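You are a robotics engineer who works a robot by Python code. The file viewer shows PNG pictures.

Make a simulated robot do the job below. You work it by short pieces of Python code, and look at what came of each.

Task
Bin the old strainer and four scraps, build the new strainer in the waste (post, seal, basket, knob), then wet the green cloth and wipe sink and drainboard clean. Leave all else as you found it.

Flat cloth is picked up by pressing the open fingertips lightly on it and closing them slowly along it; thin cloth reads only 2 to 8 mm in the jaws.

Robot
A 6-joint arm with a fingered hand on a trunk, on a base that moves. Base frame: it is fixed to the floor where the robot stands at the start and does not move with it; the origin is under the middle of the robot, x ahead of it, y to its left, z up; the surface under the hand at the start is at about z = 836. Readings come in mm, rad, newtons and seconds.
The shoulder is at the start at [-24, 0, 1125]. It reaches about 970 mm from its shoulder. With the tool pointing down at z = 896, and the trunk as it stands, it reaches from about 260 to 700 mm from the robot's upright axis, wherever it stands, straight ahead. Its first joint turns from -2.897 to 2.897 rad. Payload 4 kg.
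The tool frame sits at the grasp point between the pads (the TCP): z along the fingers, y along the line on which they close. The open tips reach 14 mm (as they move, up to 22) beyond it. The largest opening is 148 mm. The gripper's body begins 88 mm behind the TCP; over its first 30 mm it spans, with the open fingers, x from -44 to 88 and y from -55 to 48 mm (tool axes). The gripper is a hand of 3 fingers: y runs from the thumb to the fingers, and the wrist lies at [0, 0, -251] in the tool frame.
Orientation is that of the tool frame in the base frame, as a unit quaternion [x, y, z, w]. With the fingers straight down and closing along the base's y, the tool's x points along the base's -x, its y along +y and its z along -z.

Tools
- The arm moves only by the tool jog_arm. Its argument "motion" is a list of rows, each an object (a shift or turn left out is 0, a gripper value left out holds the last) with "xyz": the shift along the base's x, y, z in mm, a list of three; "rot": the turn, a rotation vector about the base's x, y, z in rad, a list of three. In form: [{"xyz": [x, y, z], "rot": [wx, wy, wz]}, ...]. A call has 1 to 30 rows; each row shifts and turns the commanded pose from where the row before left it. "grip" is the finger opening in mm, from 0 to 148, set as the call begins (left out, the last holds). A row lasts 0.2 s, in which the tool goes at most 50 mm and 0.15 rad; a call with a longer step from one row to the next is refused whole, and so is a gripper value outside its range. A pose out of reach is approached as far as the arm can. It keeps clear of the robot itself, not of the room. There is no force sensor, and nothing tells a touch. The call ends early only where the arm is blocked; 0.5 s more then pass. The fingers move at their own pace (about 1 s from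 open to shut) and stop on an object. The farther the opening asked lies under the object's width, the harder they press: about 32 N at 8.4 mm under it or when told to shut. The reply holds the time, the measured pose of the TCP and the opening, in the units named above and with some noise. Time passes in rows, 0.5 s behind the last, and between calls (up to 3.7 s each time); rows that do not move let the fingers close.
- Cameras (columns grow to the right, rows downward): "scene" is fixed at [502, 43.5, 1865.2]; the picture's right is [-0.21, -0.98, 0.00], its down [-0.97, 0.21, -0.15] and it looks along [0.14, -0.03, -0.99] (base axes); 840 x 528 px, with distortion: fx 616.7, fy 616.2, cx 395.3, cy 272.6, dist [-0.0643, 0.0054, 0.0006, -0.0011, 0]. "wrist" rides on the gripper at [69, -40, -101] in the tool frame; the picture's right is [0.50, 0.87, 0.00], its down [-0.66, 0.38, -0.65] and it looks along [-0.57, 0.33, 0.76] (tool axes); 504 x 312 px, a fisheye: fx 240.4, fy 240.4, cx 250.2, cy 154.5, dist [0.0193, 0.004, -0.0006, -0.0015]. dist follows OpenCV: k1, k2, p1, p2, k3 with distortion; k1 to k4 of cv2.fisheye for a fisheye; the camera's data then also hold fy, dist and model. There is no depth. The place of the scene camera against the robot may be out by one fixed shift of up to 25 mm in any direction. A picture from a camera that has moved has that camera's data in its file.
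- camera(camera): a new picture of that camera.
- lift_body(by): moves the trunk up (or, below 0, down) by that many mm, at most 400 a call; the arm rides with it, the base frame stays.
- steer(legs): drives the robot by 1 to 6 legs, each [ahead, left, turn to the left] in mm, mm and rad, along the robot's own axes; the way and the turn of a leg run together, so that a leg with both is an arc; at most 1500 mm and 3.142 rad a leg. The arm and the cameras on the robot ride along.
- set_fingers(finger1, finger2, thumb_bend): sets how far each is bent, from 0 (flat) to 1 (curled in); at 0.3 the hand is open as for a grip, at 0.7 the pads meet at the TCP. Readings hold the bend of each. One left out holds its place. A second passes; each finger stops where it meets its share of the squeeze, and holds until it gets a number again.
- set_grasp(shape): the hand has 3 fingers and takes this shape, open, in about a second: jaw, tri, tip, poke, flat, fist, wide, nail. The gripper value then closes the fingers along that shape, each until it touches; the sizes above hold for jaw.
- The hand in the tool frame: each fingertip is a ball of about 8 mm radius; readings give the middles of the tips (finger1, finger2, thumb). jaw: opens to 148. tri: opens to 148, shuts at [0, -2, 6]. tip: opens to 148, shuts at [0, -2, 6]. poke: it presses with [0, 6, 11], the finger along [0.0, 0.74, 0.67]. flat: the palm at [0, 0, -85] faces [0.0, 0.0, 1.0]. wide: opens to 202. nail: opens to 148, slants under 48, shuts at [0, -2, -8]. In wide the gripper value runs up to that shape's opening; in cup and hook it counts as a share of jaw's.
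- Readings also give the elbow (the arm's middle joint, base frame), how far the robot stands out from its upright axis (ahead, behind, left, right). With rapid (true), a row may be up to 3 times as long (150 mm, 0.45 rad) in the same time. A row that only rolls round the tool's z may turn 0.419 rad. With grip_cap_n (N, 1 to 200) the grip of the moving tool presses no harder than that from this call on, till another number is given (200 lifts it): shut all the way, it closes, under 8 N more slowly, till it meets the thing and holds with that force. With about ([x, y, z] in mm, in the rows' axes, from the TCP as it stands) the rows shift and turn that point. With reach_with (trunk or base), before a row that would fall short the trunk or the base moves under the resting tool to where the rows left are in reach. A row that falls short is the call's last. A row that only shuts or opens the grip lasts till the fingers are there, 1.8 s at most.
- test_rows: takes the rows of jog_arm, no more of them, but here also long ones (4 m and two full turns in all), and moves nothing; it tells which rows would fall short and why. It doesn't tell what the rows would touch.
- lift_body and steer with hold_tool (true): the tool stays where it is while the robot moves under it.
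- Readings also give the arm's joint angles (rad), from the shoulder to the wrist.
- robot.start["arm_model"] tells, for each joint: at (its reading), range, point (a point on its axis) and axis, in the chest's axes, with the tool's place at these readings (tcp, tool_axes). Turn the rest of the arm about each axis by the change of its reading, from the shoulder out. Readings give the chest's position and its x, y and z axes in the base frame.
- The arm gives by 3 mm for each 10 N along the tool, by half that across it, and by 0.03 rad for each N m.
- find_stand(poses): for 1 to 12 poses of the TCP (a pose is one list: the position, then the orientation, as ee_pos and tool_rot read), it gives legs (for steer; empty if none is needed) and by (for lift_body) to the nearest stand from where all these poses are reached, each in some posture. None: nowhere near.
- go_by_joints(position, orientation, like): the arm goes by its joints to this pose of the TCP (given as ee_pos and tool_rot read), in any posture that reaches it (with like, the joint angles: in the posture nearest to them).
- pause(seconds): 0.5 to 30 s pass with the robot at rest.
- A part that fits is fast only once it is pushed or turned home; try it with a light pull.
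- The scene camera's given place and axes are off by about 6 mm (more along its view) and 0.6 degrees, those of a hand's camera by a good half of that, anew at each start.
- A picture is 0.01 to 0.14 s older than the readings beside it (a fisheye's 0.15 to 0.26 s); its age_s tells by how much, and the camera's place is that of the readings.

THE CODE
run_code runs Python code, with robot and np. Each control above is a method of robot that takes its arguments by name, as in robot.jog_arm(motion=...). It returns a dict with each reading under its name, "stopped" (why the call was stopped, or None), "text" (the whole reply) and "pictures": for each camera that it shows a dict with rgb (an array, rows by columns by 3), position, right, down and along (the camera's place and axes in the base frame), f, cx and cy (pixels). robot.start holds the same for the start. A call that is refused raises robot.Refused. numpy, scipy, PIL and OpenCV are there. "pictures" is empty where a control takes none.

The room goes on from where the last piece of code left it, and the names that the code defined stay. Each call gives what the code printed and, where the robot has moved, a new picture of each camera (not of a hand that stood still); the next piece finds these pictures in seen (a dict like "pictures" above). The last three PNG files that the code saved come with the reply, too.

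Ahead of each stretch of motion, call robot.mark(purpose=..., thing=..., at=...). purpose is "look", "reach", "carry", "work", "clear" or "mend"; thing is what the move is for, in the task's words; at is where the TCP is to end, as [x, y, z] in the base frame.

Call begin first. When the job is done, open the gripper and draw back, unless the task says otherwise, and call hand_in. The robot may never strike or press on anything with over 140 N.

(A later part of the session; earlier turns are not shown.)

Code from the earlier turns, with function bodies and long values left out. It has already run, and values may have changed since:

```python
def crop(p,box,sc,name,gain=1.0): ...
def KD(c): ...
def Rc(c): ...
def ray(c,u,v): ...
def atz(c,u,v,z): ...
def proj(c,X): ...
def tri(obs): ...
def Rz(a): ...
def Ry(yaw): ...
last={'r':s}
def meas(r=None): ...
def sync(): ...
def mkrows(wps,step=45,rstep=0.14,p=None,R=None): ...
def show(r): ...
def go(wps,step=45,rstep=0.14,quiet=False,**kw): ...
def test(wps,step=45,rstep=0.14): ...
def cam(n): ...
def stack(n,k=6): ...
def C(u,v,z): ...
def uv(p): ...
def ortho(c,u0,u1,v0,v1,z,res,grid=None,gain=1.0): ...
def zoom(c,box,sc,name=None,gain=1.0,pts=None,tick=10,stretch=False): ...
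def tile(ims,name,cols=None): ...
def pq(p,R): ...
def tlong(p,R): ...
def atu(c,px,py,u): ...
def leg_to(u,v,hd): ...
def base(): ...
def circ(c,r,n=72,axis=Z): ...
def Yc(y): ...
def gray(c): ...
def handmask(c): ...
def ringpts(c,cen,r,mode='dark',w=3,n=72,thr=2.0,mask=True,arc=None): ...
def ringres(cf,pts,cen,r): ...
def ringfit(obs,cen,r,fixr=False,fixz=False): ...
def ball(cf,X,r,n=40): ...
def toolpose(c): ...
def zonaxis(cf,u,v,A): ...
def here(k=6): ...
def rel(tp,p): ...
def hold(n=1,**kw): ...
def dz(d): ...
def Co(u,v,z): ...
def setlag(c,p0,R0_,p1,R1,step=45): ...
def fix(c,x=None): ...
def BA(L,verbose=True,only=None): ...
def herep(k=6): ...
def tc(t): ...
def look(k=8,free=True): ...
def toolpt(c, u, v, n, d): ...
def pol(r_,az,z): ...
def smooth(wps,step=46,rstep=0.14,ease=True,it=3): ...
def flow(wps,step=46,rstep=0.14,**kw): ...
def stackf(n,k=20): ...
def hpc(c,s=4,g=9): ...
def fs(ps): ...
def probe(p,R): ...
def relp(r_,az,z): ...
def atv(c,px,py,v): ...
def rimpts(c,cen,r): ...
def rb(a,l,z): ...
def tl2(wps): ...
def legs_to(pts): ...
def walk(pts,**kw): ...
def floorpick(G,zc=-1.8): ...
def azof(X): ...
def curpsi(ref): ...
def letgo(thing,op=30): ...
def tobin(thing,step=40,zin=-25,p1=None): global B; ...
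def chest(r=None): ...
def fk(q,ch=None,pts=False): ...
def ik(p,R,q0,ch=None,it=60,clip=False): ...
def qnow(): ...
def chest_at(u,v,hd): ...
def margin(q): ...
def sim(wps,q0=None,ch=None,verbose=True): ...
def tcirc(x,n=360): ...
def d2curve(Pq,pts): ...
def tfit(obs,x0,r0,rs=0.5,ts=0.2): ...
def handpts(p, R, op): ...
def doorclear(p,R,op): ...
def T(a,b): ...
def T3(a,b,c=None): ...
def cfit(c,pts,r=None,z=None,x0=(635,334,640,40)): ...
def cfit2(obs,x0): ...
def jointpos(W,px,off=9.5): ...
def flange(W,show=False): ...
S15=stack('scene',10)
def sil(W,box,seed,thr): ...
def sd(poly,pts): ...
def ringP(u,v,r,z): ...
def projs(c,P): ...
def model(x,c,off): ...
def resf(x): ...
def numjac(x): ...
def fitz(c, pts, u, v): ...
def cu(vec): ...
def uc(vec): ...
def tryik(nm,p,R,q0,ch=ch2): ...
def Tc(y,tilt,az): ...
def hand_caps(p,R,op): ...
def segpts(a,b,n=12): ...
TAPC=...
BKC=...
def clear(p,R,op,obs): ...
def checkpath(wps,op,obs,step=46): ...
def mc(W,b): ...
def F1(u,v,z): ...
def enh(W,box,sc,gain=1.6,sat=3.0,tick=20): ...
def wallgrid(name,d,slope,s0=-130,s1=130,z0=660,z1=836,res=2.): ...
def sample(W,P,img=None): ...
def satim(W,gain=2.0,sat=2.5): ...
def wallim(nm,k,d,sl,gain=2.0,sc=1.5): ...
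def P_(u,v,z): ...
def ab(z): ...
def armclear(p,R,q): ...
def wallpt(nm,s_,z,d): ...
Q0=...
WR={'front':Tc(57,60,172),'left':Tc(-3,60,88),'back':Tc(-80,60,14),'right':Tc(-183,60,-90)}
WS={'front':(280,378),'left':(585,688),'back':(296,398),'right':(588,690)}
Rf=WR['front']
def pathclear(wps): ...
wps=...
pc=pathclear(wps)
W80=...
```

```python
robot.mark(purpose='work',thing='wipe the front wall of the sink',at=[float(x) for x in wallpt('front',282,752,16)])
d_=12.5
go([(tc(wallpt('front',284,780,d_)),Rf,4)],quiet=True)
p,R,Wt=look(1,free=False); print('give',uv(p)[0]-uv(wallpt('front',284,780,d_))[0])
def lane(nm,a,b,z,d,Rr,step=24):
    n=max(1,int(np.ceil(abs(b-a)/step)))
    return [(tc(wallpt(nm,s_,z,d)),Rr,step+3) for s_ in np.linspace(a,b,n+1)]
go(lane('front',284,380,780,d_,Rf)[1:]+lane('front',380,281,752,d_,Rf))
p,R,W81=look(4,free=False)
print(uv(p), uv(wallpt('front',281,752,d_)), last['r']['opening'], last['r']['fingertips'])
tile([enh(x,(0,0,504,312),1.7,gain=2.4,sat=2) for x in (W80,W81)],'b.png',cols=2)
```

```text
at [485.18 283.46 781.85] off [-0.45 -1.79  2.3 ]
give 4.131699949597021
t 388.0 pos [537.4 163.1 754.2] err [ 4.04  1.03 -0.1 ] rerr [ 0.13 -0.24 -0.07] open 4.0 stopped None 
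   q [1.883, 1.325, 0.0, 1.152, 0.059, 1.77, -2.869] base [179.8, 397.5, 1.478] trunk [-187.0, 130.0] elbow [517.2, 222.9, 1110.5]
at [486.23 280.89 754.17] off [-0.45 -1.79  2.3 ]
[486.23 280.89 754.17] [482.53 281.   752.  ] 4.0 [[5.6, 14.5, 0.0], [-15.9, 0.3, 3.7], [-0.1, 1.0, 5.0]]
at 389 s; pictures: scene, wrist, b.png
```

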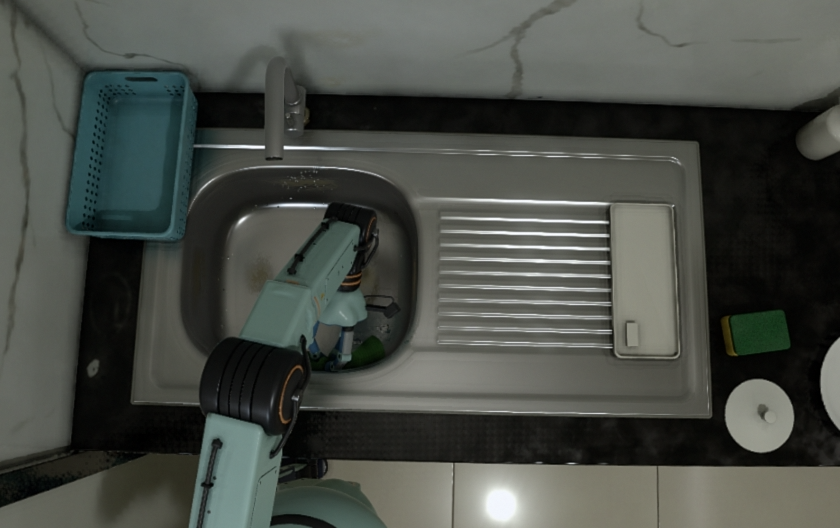

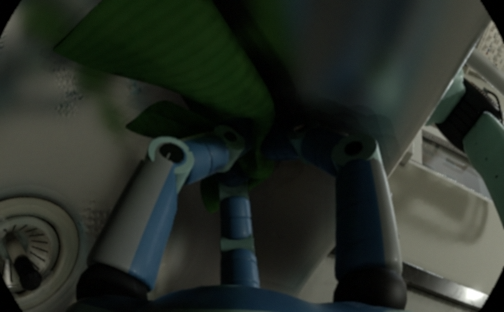

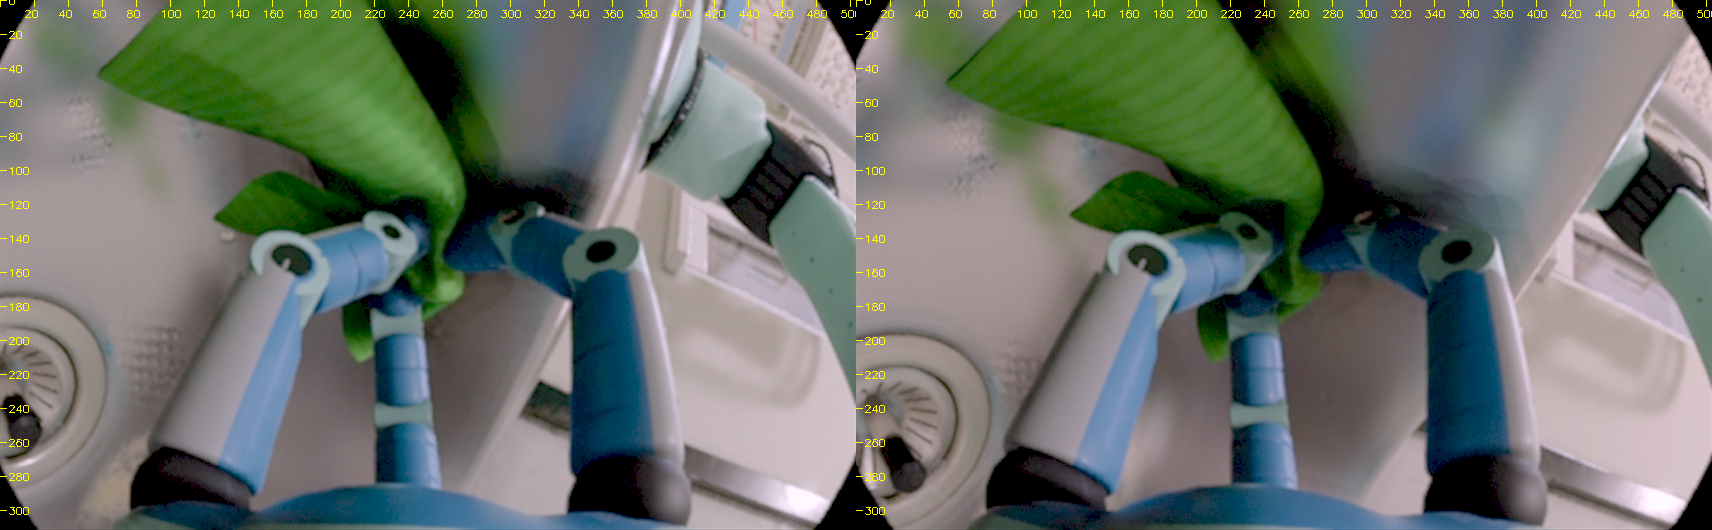

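```python
robot.mark(purpose='work',thing='wipe the front wall of the sink',at=[float(x) for x in wallpt('front',380,726,16)])
go(lane('front',281,380,726,d_,Rf),quiet=True)
p,R,W82=look(3,free=False)
print(uv(p), uv(wallpt('front',380,726,d_)), last['r']['opening'], last['r']['fingertips'])
Rm=Tc(32,55,140)
wps=[(wallpt('front',388,735,45),Rf,20),(C(545,435,765),Rm)]
sim(wps); print(pathclear(wps))
robot.mark(purpose='carry',thing='green cloth to the left wall of the sink',at=[float(x) for x in wallpt('left',588,782,16)])
flow(wps)
p,R,W83=look(8)
tile([enh(x,(0,0,504,312),1.7,gain=2.4,sat=2) for x in (W82,W83)],'b.png',cols=2)
guess={'back':(808.5,0.05),'front':(469.5,-0.05),'left':(527.5,0.05),'right':(140.5,-0.05)}
tile([np.array(wallim('front',k,*guess['front'],gain=2.4,sc=2)) for k in ('W54','W82','W83')],'a.png',cols=3)
```

```text
at [486.96 378.83 727.86] off [-0.45 -1.79  2.3 ]
[486.96 378.83 727.86] [483.68 380.   726.  ] 4.0 [[4.4, 15.0, 0.3], [-16.5, -0.3, 4.5], [-0.1, 1.0, 5.0]]
rows 6 maxerr 0.0 min margin [1.06, 0.69, 0.99, 2.27, 0.18, 0.23] max dq [0.03, 0.04, 0.1, 0.09, 0.06, 0.05] end [1.8, 1.23, 0.0, 1.24, 0.59, 1.65, -2.56]
[('dist', 11), ('wrist', 23), ('wrist', 32), ('dist', 40), ('dist', 45), ('dist', 47)]
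t 392.3 pos [631.6 299.2 765.8] err [ 1.93 -0.41  0.8 ] rerr [0.06 0.13 0.15] open 4.0 stopped None 
   q [1.805, 1.236, 0.0, 1.22, 0.592, 1.667, -2.557] base [179.8, 397.5, 1.478] trunk [-187.0, 130.0] elbow [523.1, 260.1, 1135.0]
at [545.91 435.68 763.92] off [-1.04 -0.46  1.08]
at 393 s; pictures: scene, wrist, b.png, a.png
```

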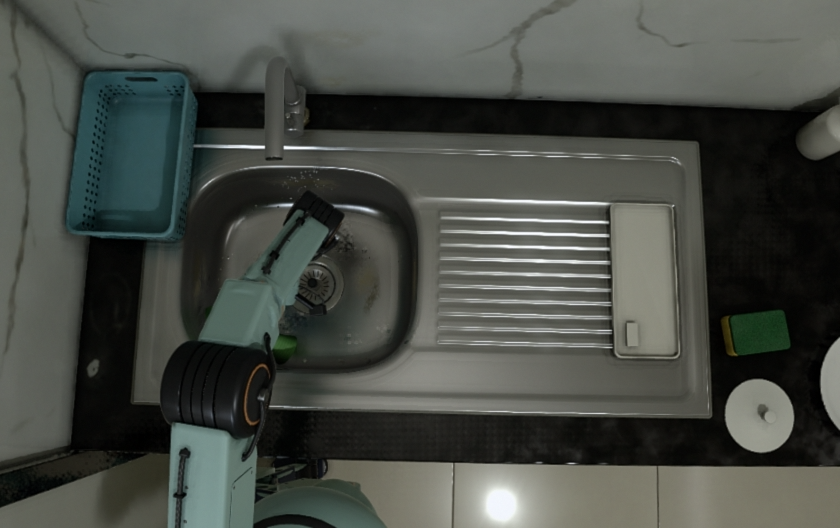

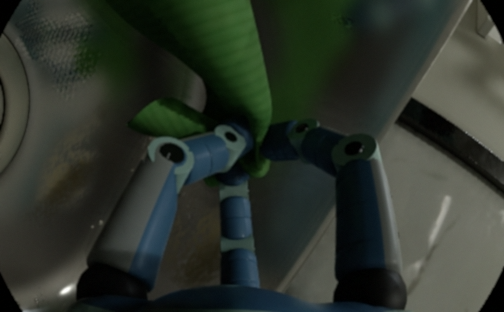

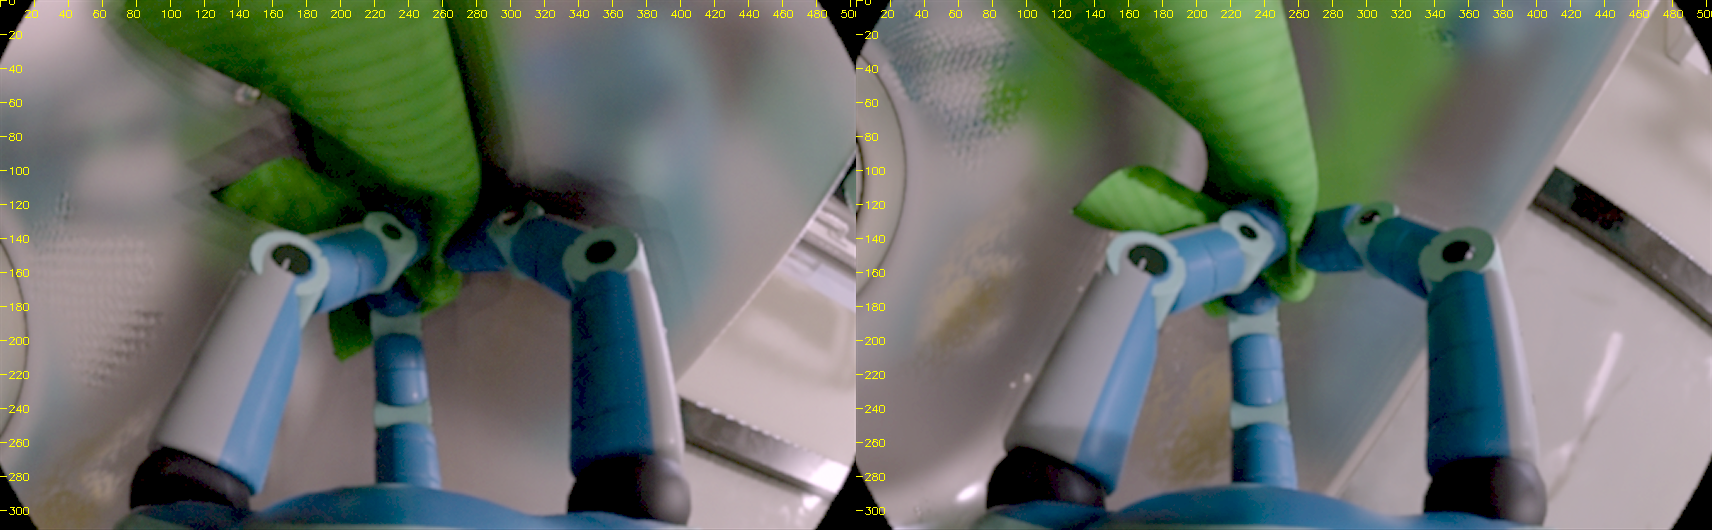

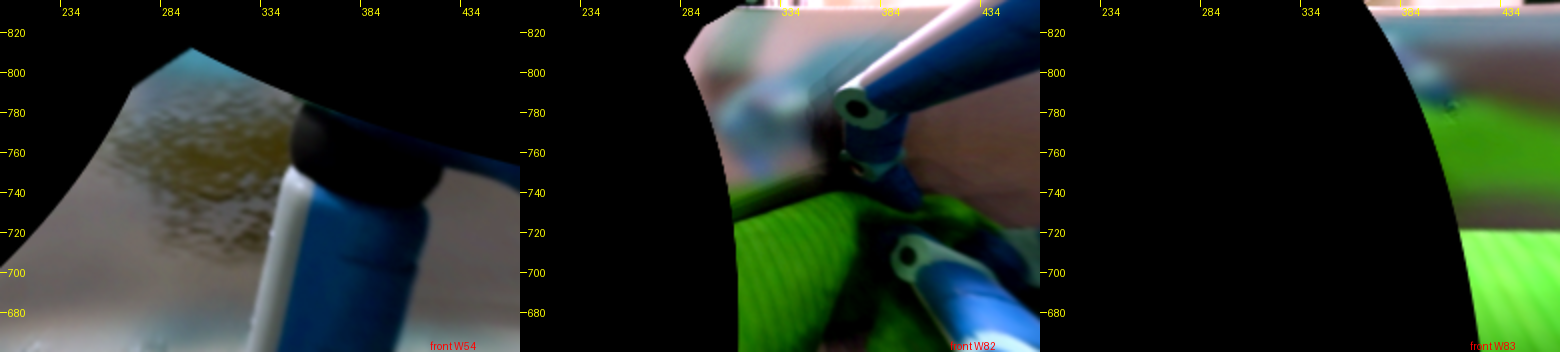

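```python
tile([np.array(wallim(nm,k,*guess[nm],gain=2.2,sc=2)) for nm,k in (('left','S15'),('left','W83'),('back','S15'),('back','W36'),('right','W60'),('right','W70'))],'a.png',cols=3)
Rl=WR['left']
wps=[(C(580,470,785),Tc(8,58,105)),(wallpt('left',588,783,40),Rl),(wallpt('left',588,782,24),Rl,12)]
sim(wps); print(pathclear(wps))
```

```text
rows 8 maxerr 0.0 min margin [0.97, 0.82, 0.8, 1.53, 0.34, 0.26] max dq [0.03, 0.04, 0.11, 0.15, 0.07, 0.08] end [1.86, 1.04, 0.0, 1.76, 1.33, 1.29, -2.74]
[('dist', 50), ('dist', 53), ('dist', 47), ('dist', 41), ('dist', 32), ('cam', 18), ('dist', 5)]
at 393 s; pictures: a.png
```

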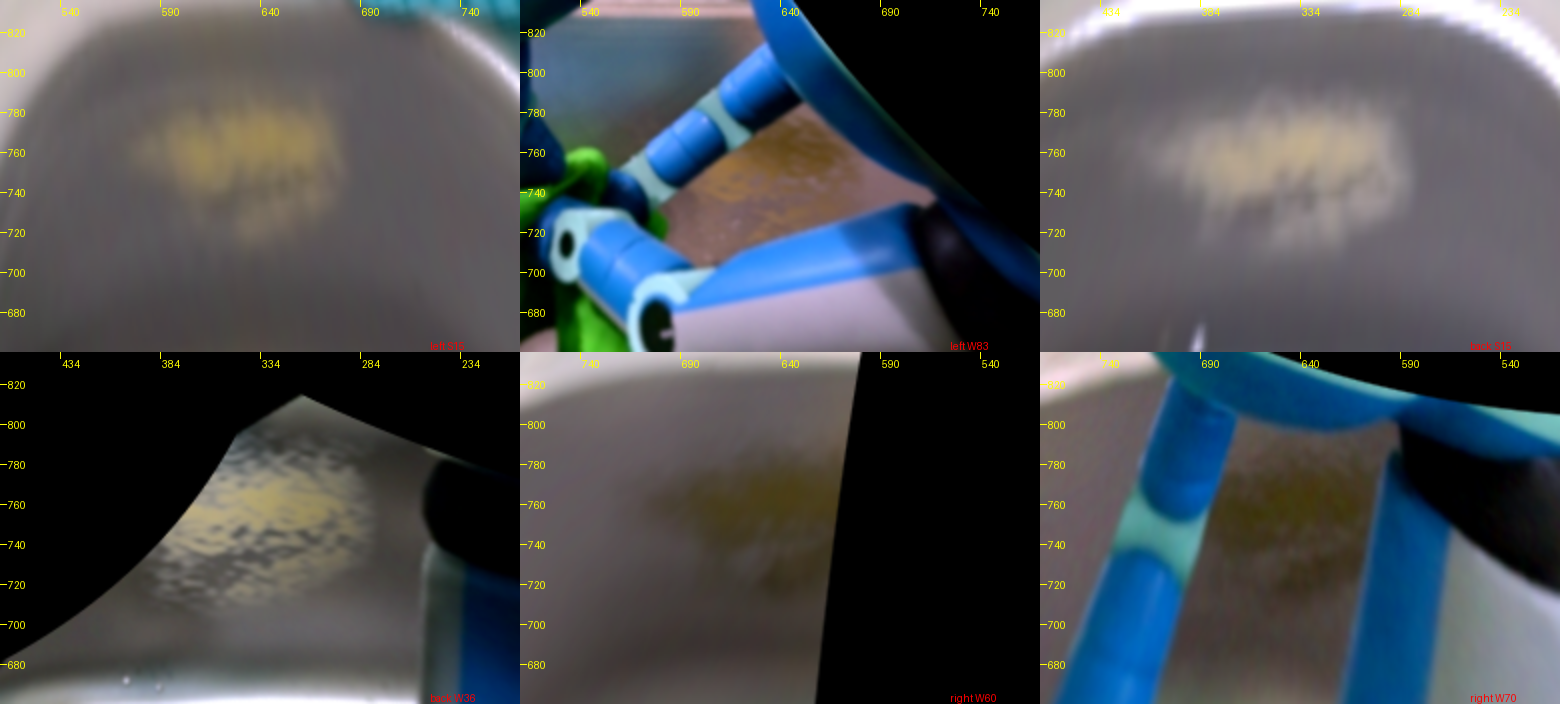

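```python
flow(wps,quiet=True)
p,R,_=look(1)
go([(tc(wallpt('left',586,781,13)),Rl,4)],quiet=True)
p,R,W84=look(3,free=False); give=uv(wallpt('left',586,781,13))[1]-uv(p)[1]; print('give',give)
d_=13+np.clip(give-4,-4,4); print(d_)
robot.mark(purpose='work',thing='wipe the left wall of the sink',at=[float(x) for x in wallpt('left',686,726,16)])
go(lane('left',586,686,781,d_,Rl)+lane('left',686,585,753,d_,Rl)+lane('left',585,686,726,d_,Rl))
p,R,W85=look(4,free=False)
print(uv(p), uv(wallpt('left',686,726,d_)), last['r']['opening'], last['r']['fingertips'])
tile([enh(x,(0,0,504,312),1.7,gain=2.4,sat=2) for x in (W84,W85)],'b.png',cols=2)
```

```text
at [588.88 504.72 780.05] off [-0.97 -0.26  1.95]
at [586.2  513.27 783.27] off [-0.97 -0.26  1.95]
give 1.831182355663259
10.831182355663259
t 401.1 pos [782.3 340.6 729.1] err [-1.85 -4.33  1.15] rerr [-0.14  0.08  0.25] open 3.8 stopped None 
   q [1.806, 1.3, 0.0, 1.286, 1.318, 1.321, -2.515] base [179.7, 397.4, 1.476] trunk [-187.0, 130.0] elbow [529.8, 250.4, 1113.8]
at [683.65 511.3  727.38] off [-0.97 -0.26  1.95]
[683.65 511.3  727.38] [686.   514.75 726.  ] 3.8 [[5.3, 15.3, -1.2], [-15.3, 0.0, 4.7], [-0.1, 1.0, 5.0]]
at 402 s; pictures: scene, wrist, b.png
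```

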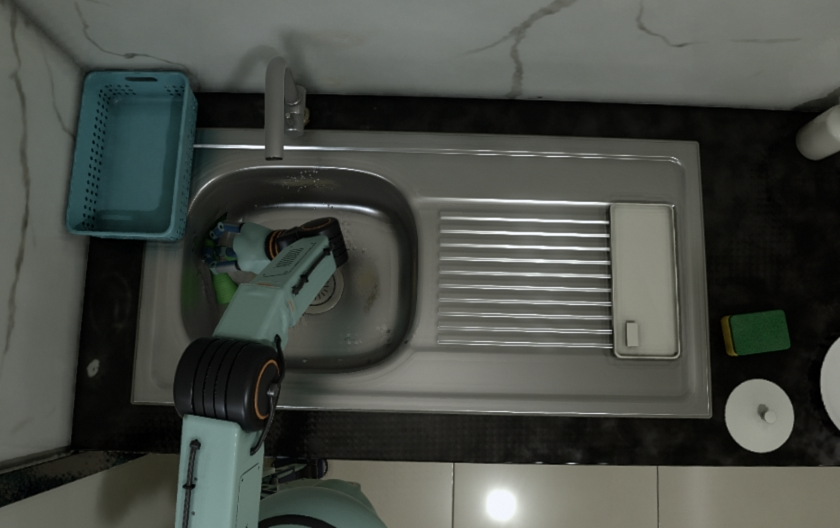

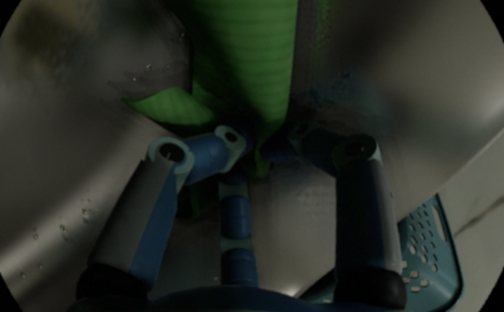

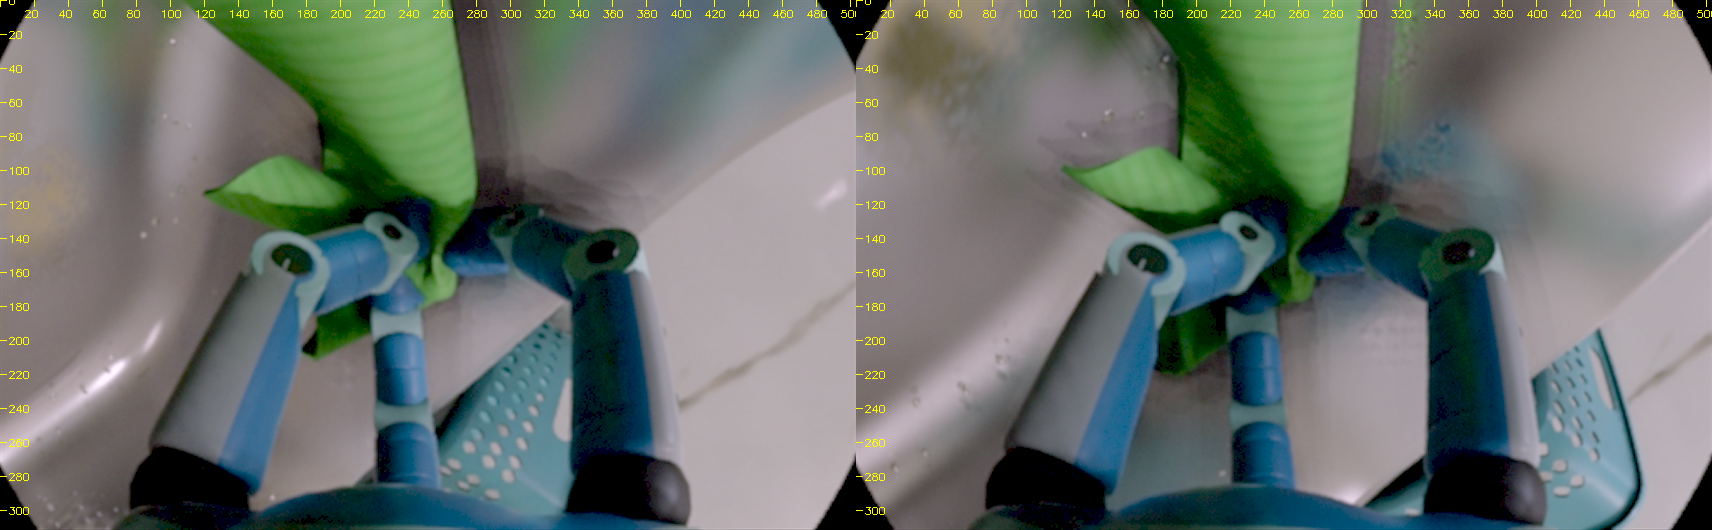

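```python
Rb=WR['back']
wps=[(wallpt('left',695,738,42),Tc(-10,60,82),22),(C(745,445,772),Tc(-45,60,48)),(wallpt('back',408,783,40),Rb),(wallpt('back',406,782,24),Rb,12)]
sim(wps+lane('back',406,294,781,16,Rb)+lane('back',294,406,726,16,Rb)); pc=pathclear(wps); print(pc)
if min(v_ for k,v_ in pc if k!='dist')>12:
    robot.mark(purpose='carry',thing='green cloth to the back wall of the sink',at=[float(x) for x in wallpt('back',406,781,16)])
    flow(wps,quiet=True)
    p,R,_=look(1)
    go([(tc(wallpt('back',406,781,12.5)),Rb,4)],quiet=True)
    p,R,W86=look(3,free=False); give=uv(wallpt('back',406,781,12.5))[0]-uv(p)[0]; print('give',give)
    S30=stack('scene',8)
    tile([enh(S30,(170,150,440,390),4.2)],'a.png')
```

```text
rows 28 maxerr 0.0 min margin [0.91, 0.76, 0.68, 0.14, 0.69, 0.26] max dq [0.05, 0.04, 0.08, 0.17, 0.06, 0.04] end [1.71, 1.13, 0.0, 1.74, 2.73, 0.83, -2.74]
[('dist', 11), ('dist', 28), ('dist', 34), ('dist', 40), ('dist', 39), ('dist', 35), ('dist', 31), ('dist', 27), ('dist', 24), ('dist', 21), ('dist', 4)]
Traceback (most recent call last):
  File "code184", line 4, in <module>
    if min(v_ for k,v_ in pc if k!='dist')>12:
       ~~~^^^^^^^^^^^^^^^^^^^^^^^^^^^^^^^^
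ValueError: min() iterable argument is empty
at 402 s; pictures: none, as the robot has not moved
```

```python
robot.mark(purpose='carry',thing='green cloth to the back wall of the sink',at=[float(x) for x in wallpt('back',406,781,16)])
flow(wps,quiet=True)
p,R,_=look(1)
go([(tc(wallpt('back',406,781,12.5)),Rb,4)],quiet=True)
p,R,W86=look(3,free=False); give=uv(wallpt('back',406,781,12.5))[0]-uv(p)[0]; print('give',give)
S30=stack('scene',8)
tile([enh(S30,(170,150,440,390),4.2)],'a.png')
```

```text
at [785.59 405.79 781.54] off [-0.84  0.41  0.46]
at [789.47 406.46 780.81] off [-0.84  0.41  0.46]
give 6.661178275685415
at 406 s; pictures: scene, wrist, a.png
```

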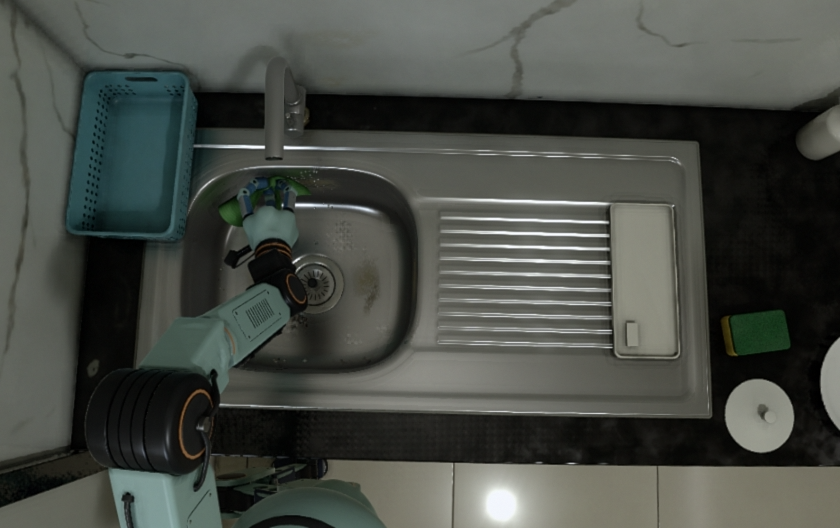

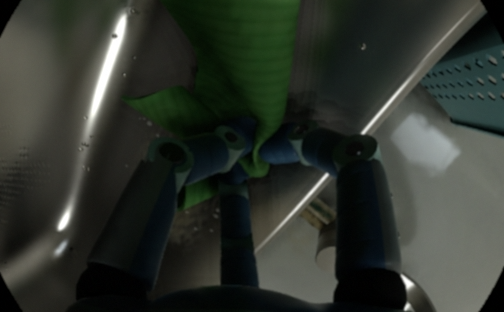

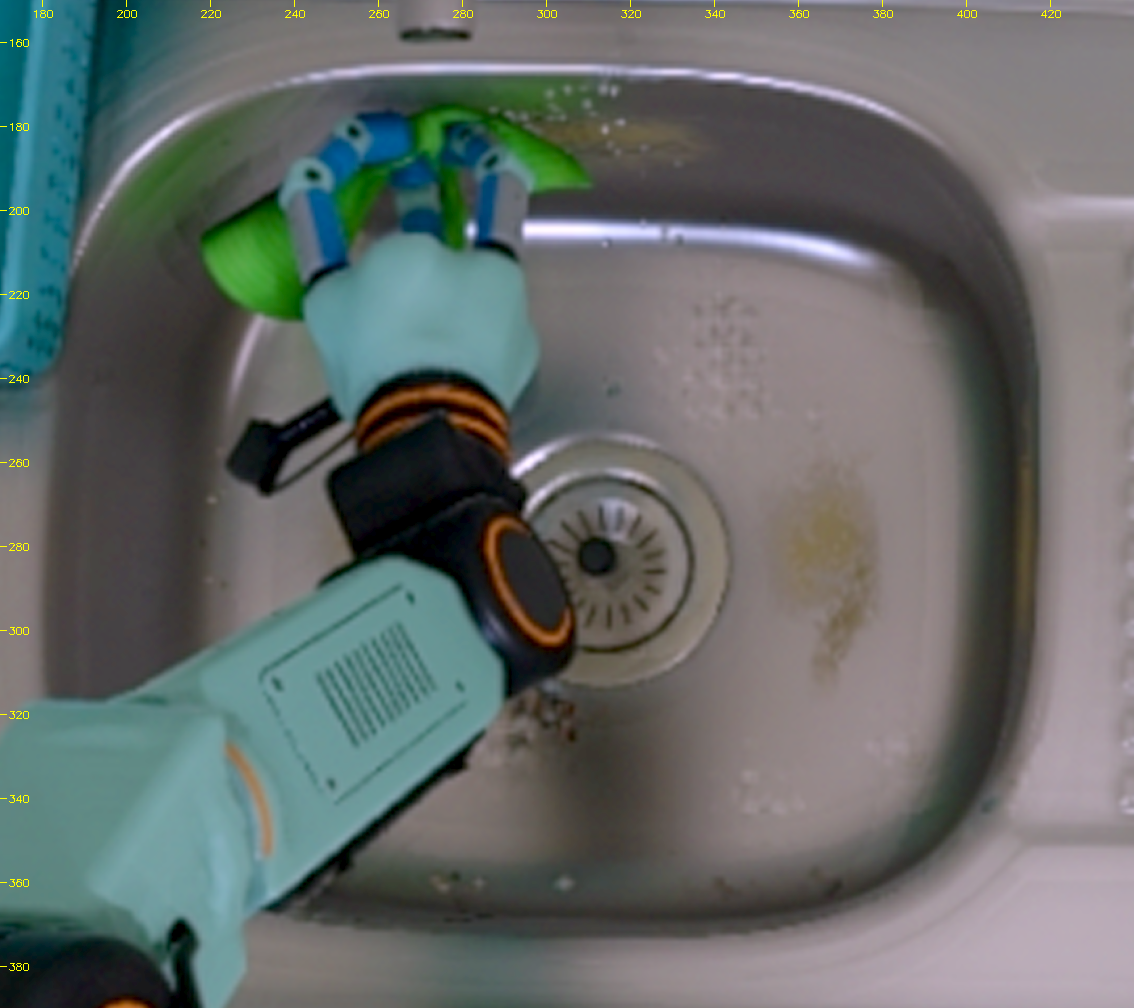

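```python
d_=15
robot.mark(purpose='work',thing='wipe the back wall of the sink',at=[float(x) for x in wallpt('back',294,726,18)])
go(lane('back',406,294,782,d_,Rb)+lane('back',294,406,754,d_,Rb)+lane('back',406,294,726,d_,Rb))
p,R,W87=look(4,free=False)
print(uv(p), uv(wallpt('back',294,726,d_)), last['r']['opening'], last['r']['fingertips'])
S31=stack('scene',8)
tile([enh(S31,(170,150,440,390),4.2)],'a.png')
```

```text
t 410.8 pos [835.8 108.1 726. ] err [-1.39  1.56 -0.46] rerr [ 0.1   0.25 -0.15] open 3.9 stopped None 
   q [1.927, 1.197, 0.0, 1.662, 2.463, 0.841, -2.66] base [179.8, 397.5, 1.478] trunk [-187.0, 130.0] elbow [502.9, 221.8, 1157.9]
at [788.9  296.28 724.36] off [-0.84  0.41  0.46]
[788.9  296.28 724.36] [791.91 294.   726.  ] 3.9 [[4.8, 15.4, -1.9], [-15.4, 0.1, 5.0], [-0.1, 1.0, 5.0]]
at 411 s; pictures: scene, wrist, a.png
```

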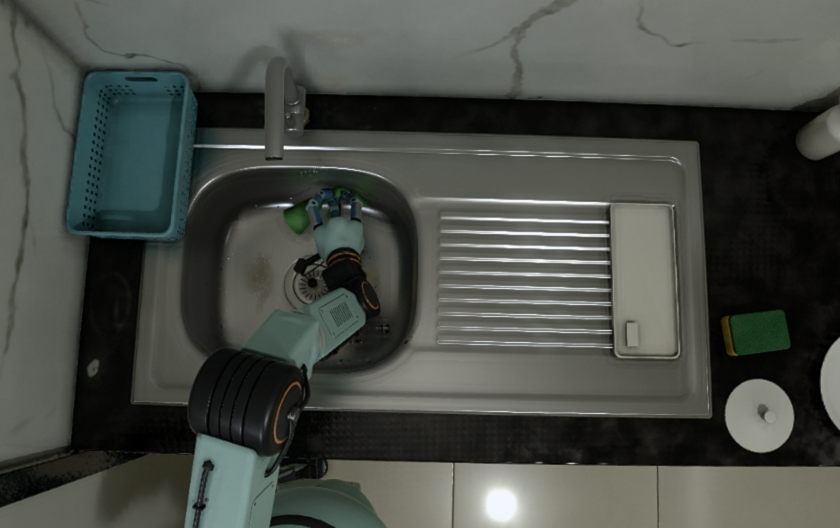

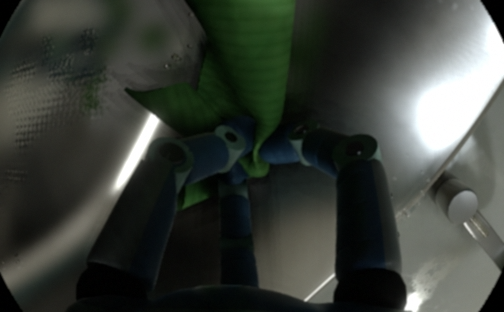

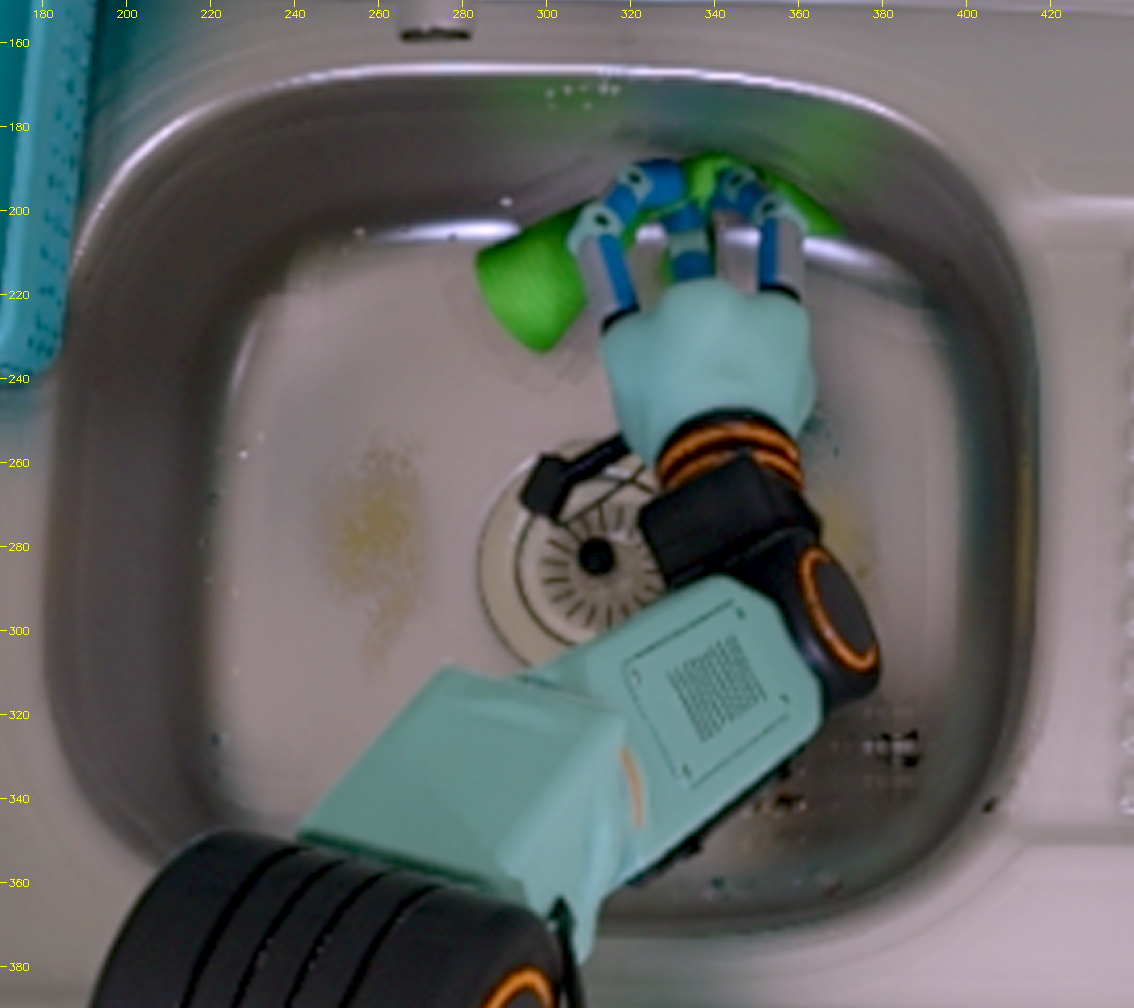

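```python
Rr=WR['right']
wps=[(C(755,300,750),Tc(-82,52,28),25),(C(690,275,785),Tc(-105,22,50)),(C(660,240,790),Tc(-145,15,-105)),(C(672,205,790),Tc(-172,42,-92)),(wallpt('right',694,784,40),Rr),(wallpt('right',694,782,24),Rr,12)]
sim(wps+lane('right',694,598,781,16,Rr)+lane('right',598,694,726,16,Rr)); pc=pathclear(wps); print(pc)
print(armclear(wallpt('right',696,726,16),Rr,None),armclear(wallpt('right',696,781,16),Rr,None))
```

```text
rows 36 maxerr 0.0 min margin [0.83, 0.76, 0.83, 0.4, 0.93, 0.25] max dq [0.05, 0.06, 0.12, 0.27, 0.1, 0.35] end [1.67, 1.3, 0.0, 1.24, -1.08, 1.04, 2.44]
[('dist', 4), ('dist', 22), ('dist', 40), ('dist', 52), ('dist', 64), ('prox', 71), ('prox', 67), ('prox', 63), ('prox', 64), ('prox', 62), ('wtap', 57), ('wtap', 41), ('wtap', 25), ('wtap', 9), ('wtap', 5), ('wtap', 11), ('wtap', 18), ('wtap', 27), ('wtap', 38), ('cam', 39), ('cam', 29), ('cam', 19), ('dist', 5)]
{'dist': -2, 'mid': 10, 'prox': 22, 'body': 63, 'cam': 10, 'wrist': 50, 'tap': 107} {'dist': -2, 'mid': 10, 'prox': 22, 'body': 67, 'cam': 13, 'wrist': 71, 'tap': 89}
at 411 s; pictures: none, as the robot has not moved
```

```python
wps=[(C(755,300,750),Tc(-82,52,28),25),(C(680,270,785),Tc(-105,22,50)),(C(625,238,790),Tc(-145,15,-105)),(C(605,205,790),Tc(-172,42,-92)),(wallpt('right',598,784,40),Rr),(wallpt('right',598,782,24),Rr,12)]
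sim(wps); pc=pathclear(wps); print(pc)
if min([v_ for k,v_ in pc if k!='dist']+[99])>15:
    robot.mark(purpose='carry',thing='green cloth to the right wall of the sink',at=[float(x) for x in wallpt('right',598,781,16)])
    flow(wps,quiet=True)
    p,R,_=look(1)
    go([(tc(wallpt('right',598,781,13.5)),Rr,4)],quiet=True)
    p,R,W88=look(3,free=False); give=uv(p)[1]-uv(wallpt('right',598,781,13.5))[1]; print('give',give, last['r']['opening'], last['r']['fingertips'])
    S32=stack('scene',8)
    tile([enh(S32,(170,150,440,390),4.2)],'a.png')
```

```text
rows 24 maxerr 0.0 min margin [0.82, 0.86, 0.82, 0.4, 1.05, 0.33] max dq [0.05, 0.06, 0.05, 0.27, 0.09, 0.34] end [1.68, 1.02, 0.0, 1.73, -1.21, 0.95, 2.67]
[('dist', 4), ('dist', 22), ('wrist', 39), ('dist', 55), ('body', 65), ('prox', 68), ('prox', 64), ('prox', 60), ('prox', 60), ('prox', 58), ('prox', 58), ('prox', 57), ('wtap', 52), ('wtap', 39), ('wtap', 40), ('wtap', 51), ('dist', 60), ('dist', 54), ('dist', 49), ('dist', 41), ('dist', 32), ('dist', 24), ('dist', 6)]
at [600.27 164.41 781.19] off [-2.44 -0.45  0.81]
at [597.34 158.75 781.6 ] off [-2.44 -0.45  0.81]
give 5.785556824726626 3.8 [[5.5, 13.6, -2.1], [-14.6, 1.0, 6.4], [-0.1, 1.0, 5.0]]
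at 418 s; pictures: scene, wrist, a.png
```

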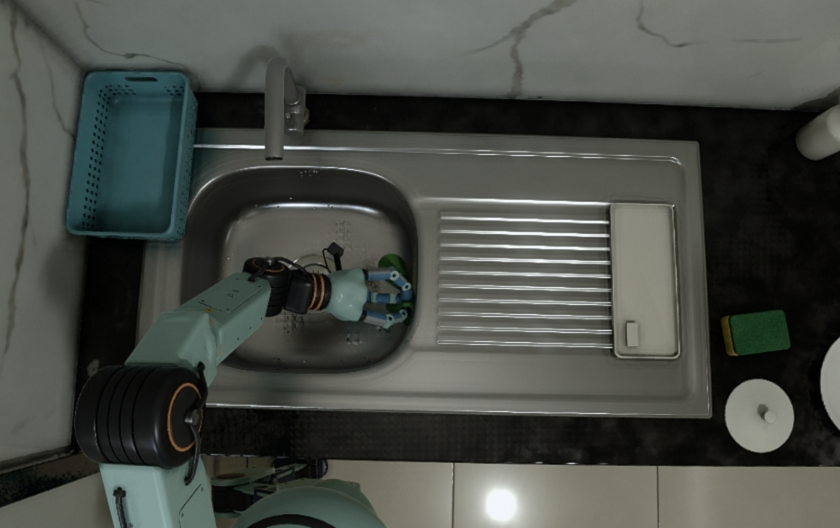

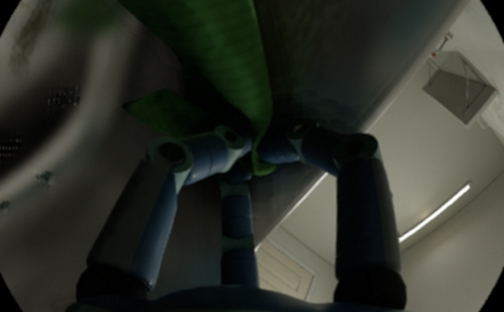

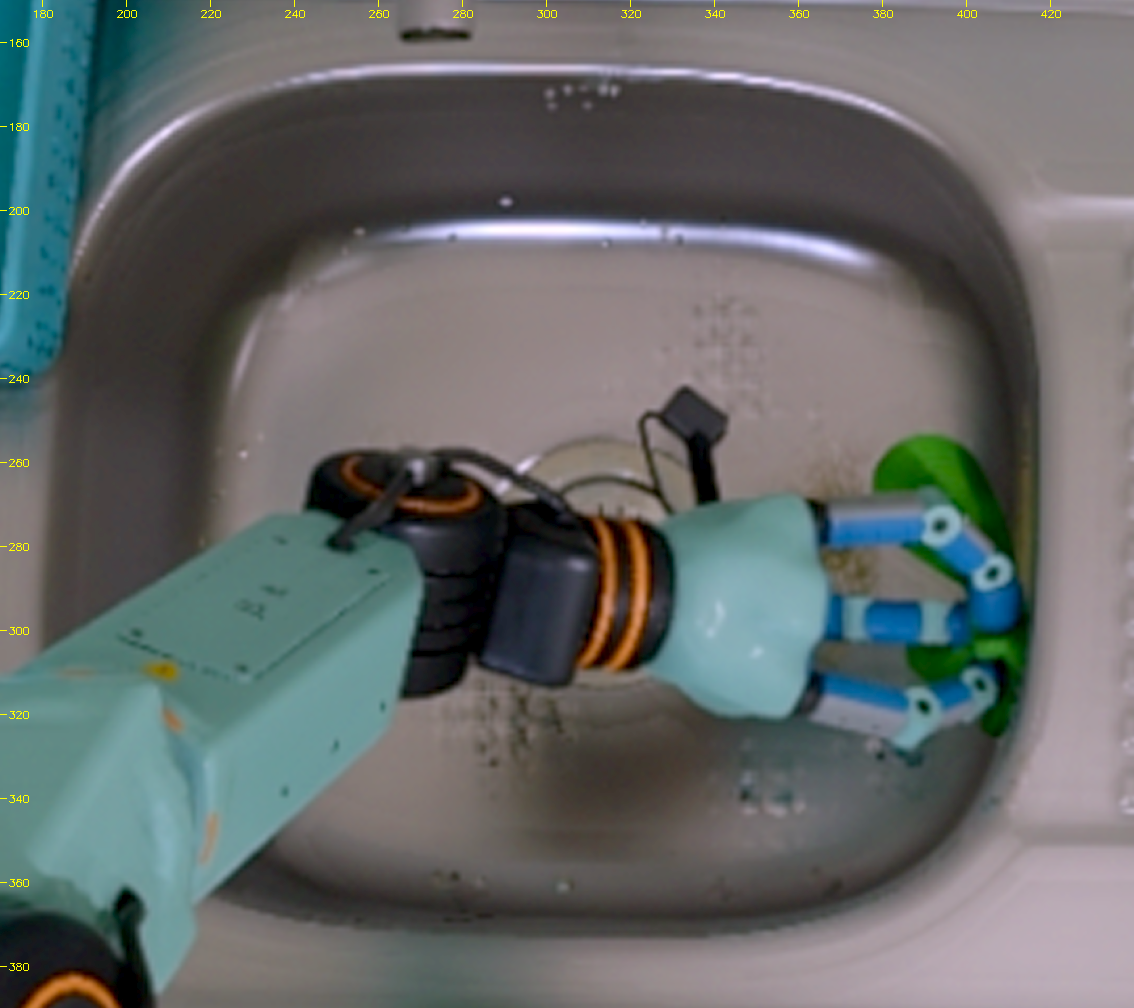

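```python
d_=15
robot.mark(purpose='work',thing='wipe the right wall of the sink',at=[float(x) for x in wallpt('right',692,726,18)])
go(lane('right',598,692,781,d_,Rr)+lane('right',692,596,753,d_,Rr)+lane('right',596,692,726,d_,Rr))
p,R,W89=look(4,free=False)
print(uv(p), uv(wallpt('right',692,726,d_)), last['r']['opening'], last['r']['fingertips'])
S33=stack('scene',8)
tile([enh(S33,(330,180,440,390),5)],'a.png')
Rfr=Tc(-168,8,-120); Rfl=Tc(-232,8,150)
for nm,Rq,pts in (('r',Rfr,[(685,214),(585,214),(585,246),(685,246)]),('l',Rfl,[(585,426),(685,426),(685,456),(585,456)])):
    for u,v in pts:
        p_=C(u,v,666); print(nm,u,v,ik(p_,Rq,np.array([1.7,1.2,0,1.,0,0.9,2.]))[0],armclear(p_,Rq,None))
```

```text
t 422.1 pos [707.5   0.6 727.8] err [0.21 4.94 0.99] rerr [-0.18 -0.04 -0.29] open 4.0 stopped None 
   q [1.665, 1.295, 0.0, 1.248, -1.077, 1.042, 2.45] base [179.8, 397.6, 1.478] trunk [-187.0, 130.0] elbow [541.5, 302.6, 1104.9]
at [689.03 161.94 726.4 ] off [-2.44 -0.45  0.81]
[689.03 161.94 726.4 ] [692.   157.68 726.  ] 4.0 [[5.5, 13.6, -2.1], [-14.6, 1.0, 6.4], [-0.1, 1.0, 5.0]]
r 685 214 [1.9  1.26 0.   1.18 0.06 0.81 1.12] {'dist': 45, 'mid': 34, 'prox': 32, 'body': 40, 'cam': 27, 'wrist': 63, 'tap': 124}
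r 585 214 [1.94 1.08 0.   1.65 0.08 0.52 1.06] {'dist': 43, 'mid': 29, 'prox': 27, 'body': 41, 'cam': 114, 'wrist': 68, 'tap': 169}
r 585 246 [1.88 1.06 0.   1.68 0.09 0.51 1.1 ] {'dist': 74, 'mid': 58, 'prox': 56, 'body': 73, 'cam': 127, 'wrist': 89, 'tap': 159}
r 685 246 [1.85 1.23 0.   1.22 0.07 0.79 1.16] {'dist': 77, 'mid': 57, 'prox': 55, 'body': 64, 'cam': 28, 'wrist': 69, 'tap': 111}
l 585 426 [1.63 1.02 0.   1.67 0.46 0.63 2.16] {'dist': 73, 'mid': 57, 'prox': 55, 'body': 62, 'cam': 106, 'wrist': 78, 'tap': 67}
l 685 426 [1.64 1.2  0.   1.2  0.34 0.9  2.31] {'dist': 71, 'mid': 53, 'prox': 51, 'body': 54, 'cam': 6, 'wrist': 56, 'tap': 53}
l 685 456 [1.59 1.2  0.   1.19 0.34 0.9  2.35] {'dist': 41, 'mid': 26, 'prox': 24, 'body': 31, 'cam': 5, 'wrist': 51, 'tap': 24}
l 585 456 [1.57 1.01 0.   1.67 0.47 0.63 2.21] {'dist': 43, 'mid': 32, 'prox': 30, 'body': 32, 'cam': 83, 'wrist': 54, 'tap': 42}
at 423 s; pictures: scene, wrist, a.png
```

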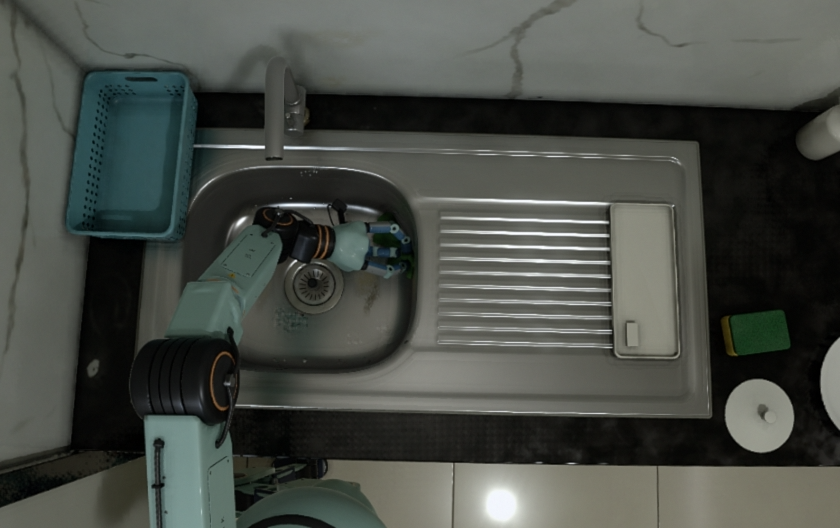

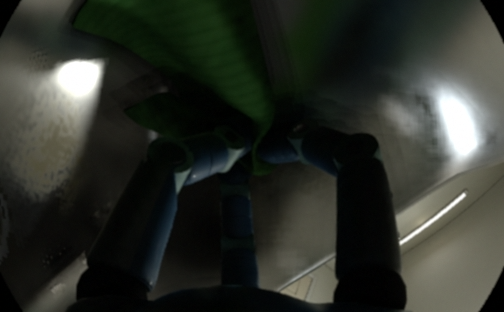

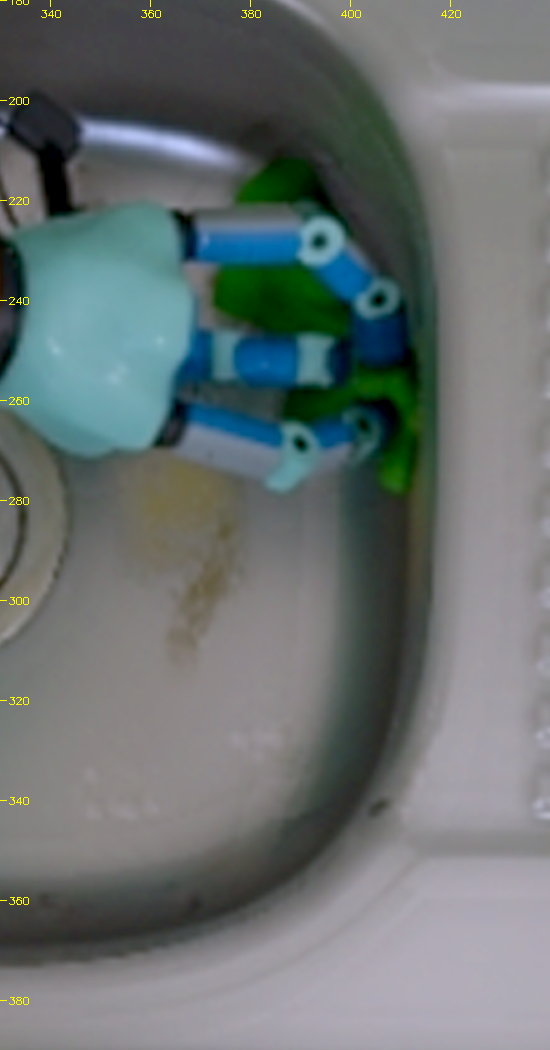

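```python
W90=stack('wrist',16); S34=stack('scene',20)
tile([enh(x,(395,235,425,320),10,gain=1.8,sat=4,tick=5) for x in (S15,S32,S34)],'a.png',cols=3)
tile([enh(W90,(150,60,480,312),3.6,gain=3.2,sat=2.5)],'b.png')
tile([np.array(wallim('right',k,*guess['right'],gain=3.2,sc=2.6)) for k in ('W88','W90')],'c.png',cols=2)
```

```text
at 423 s; pictures: a.png, b.png, c.png
```

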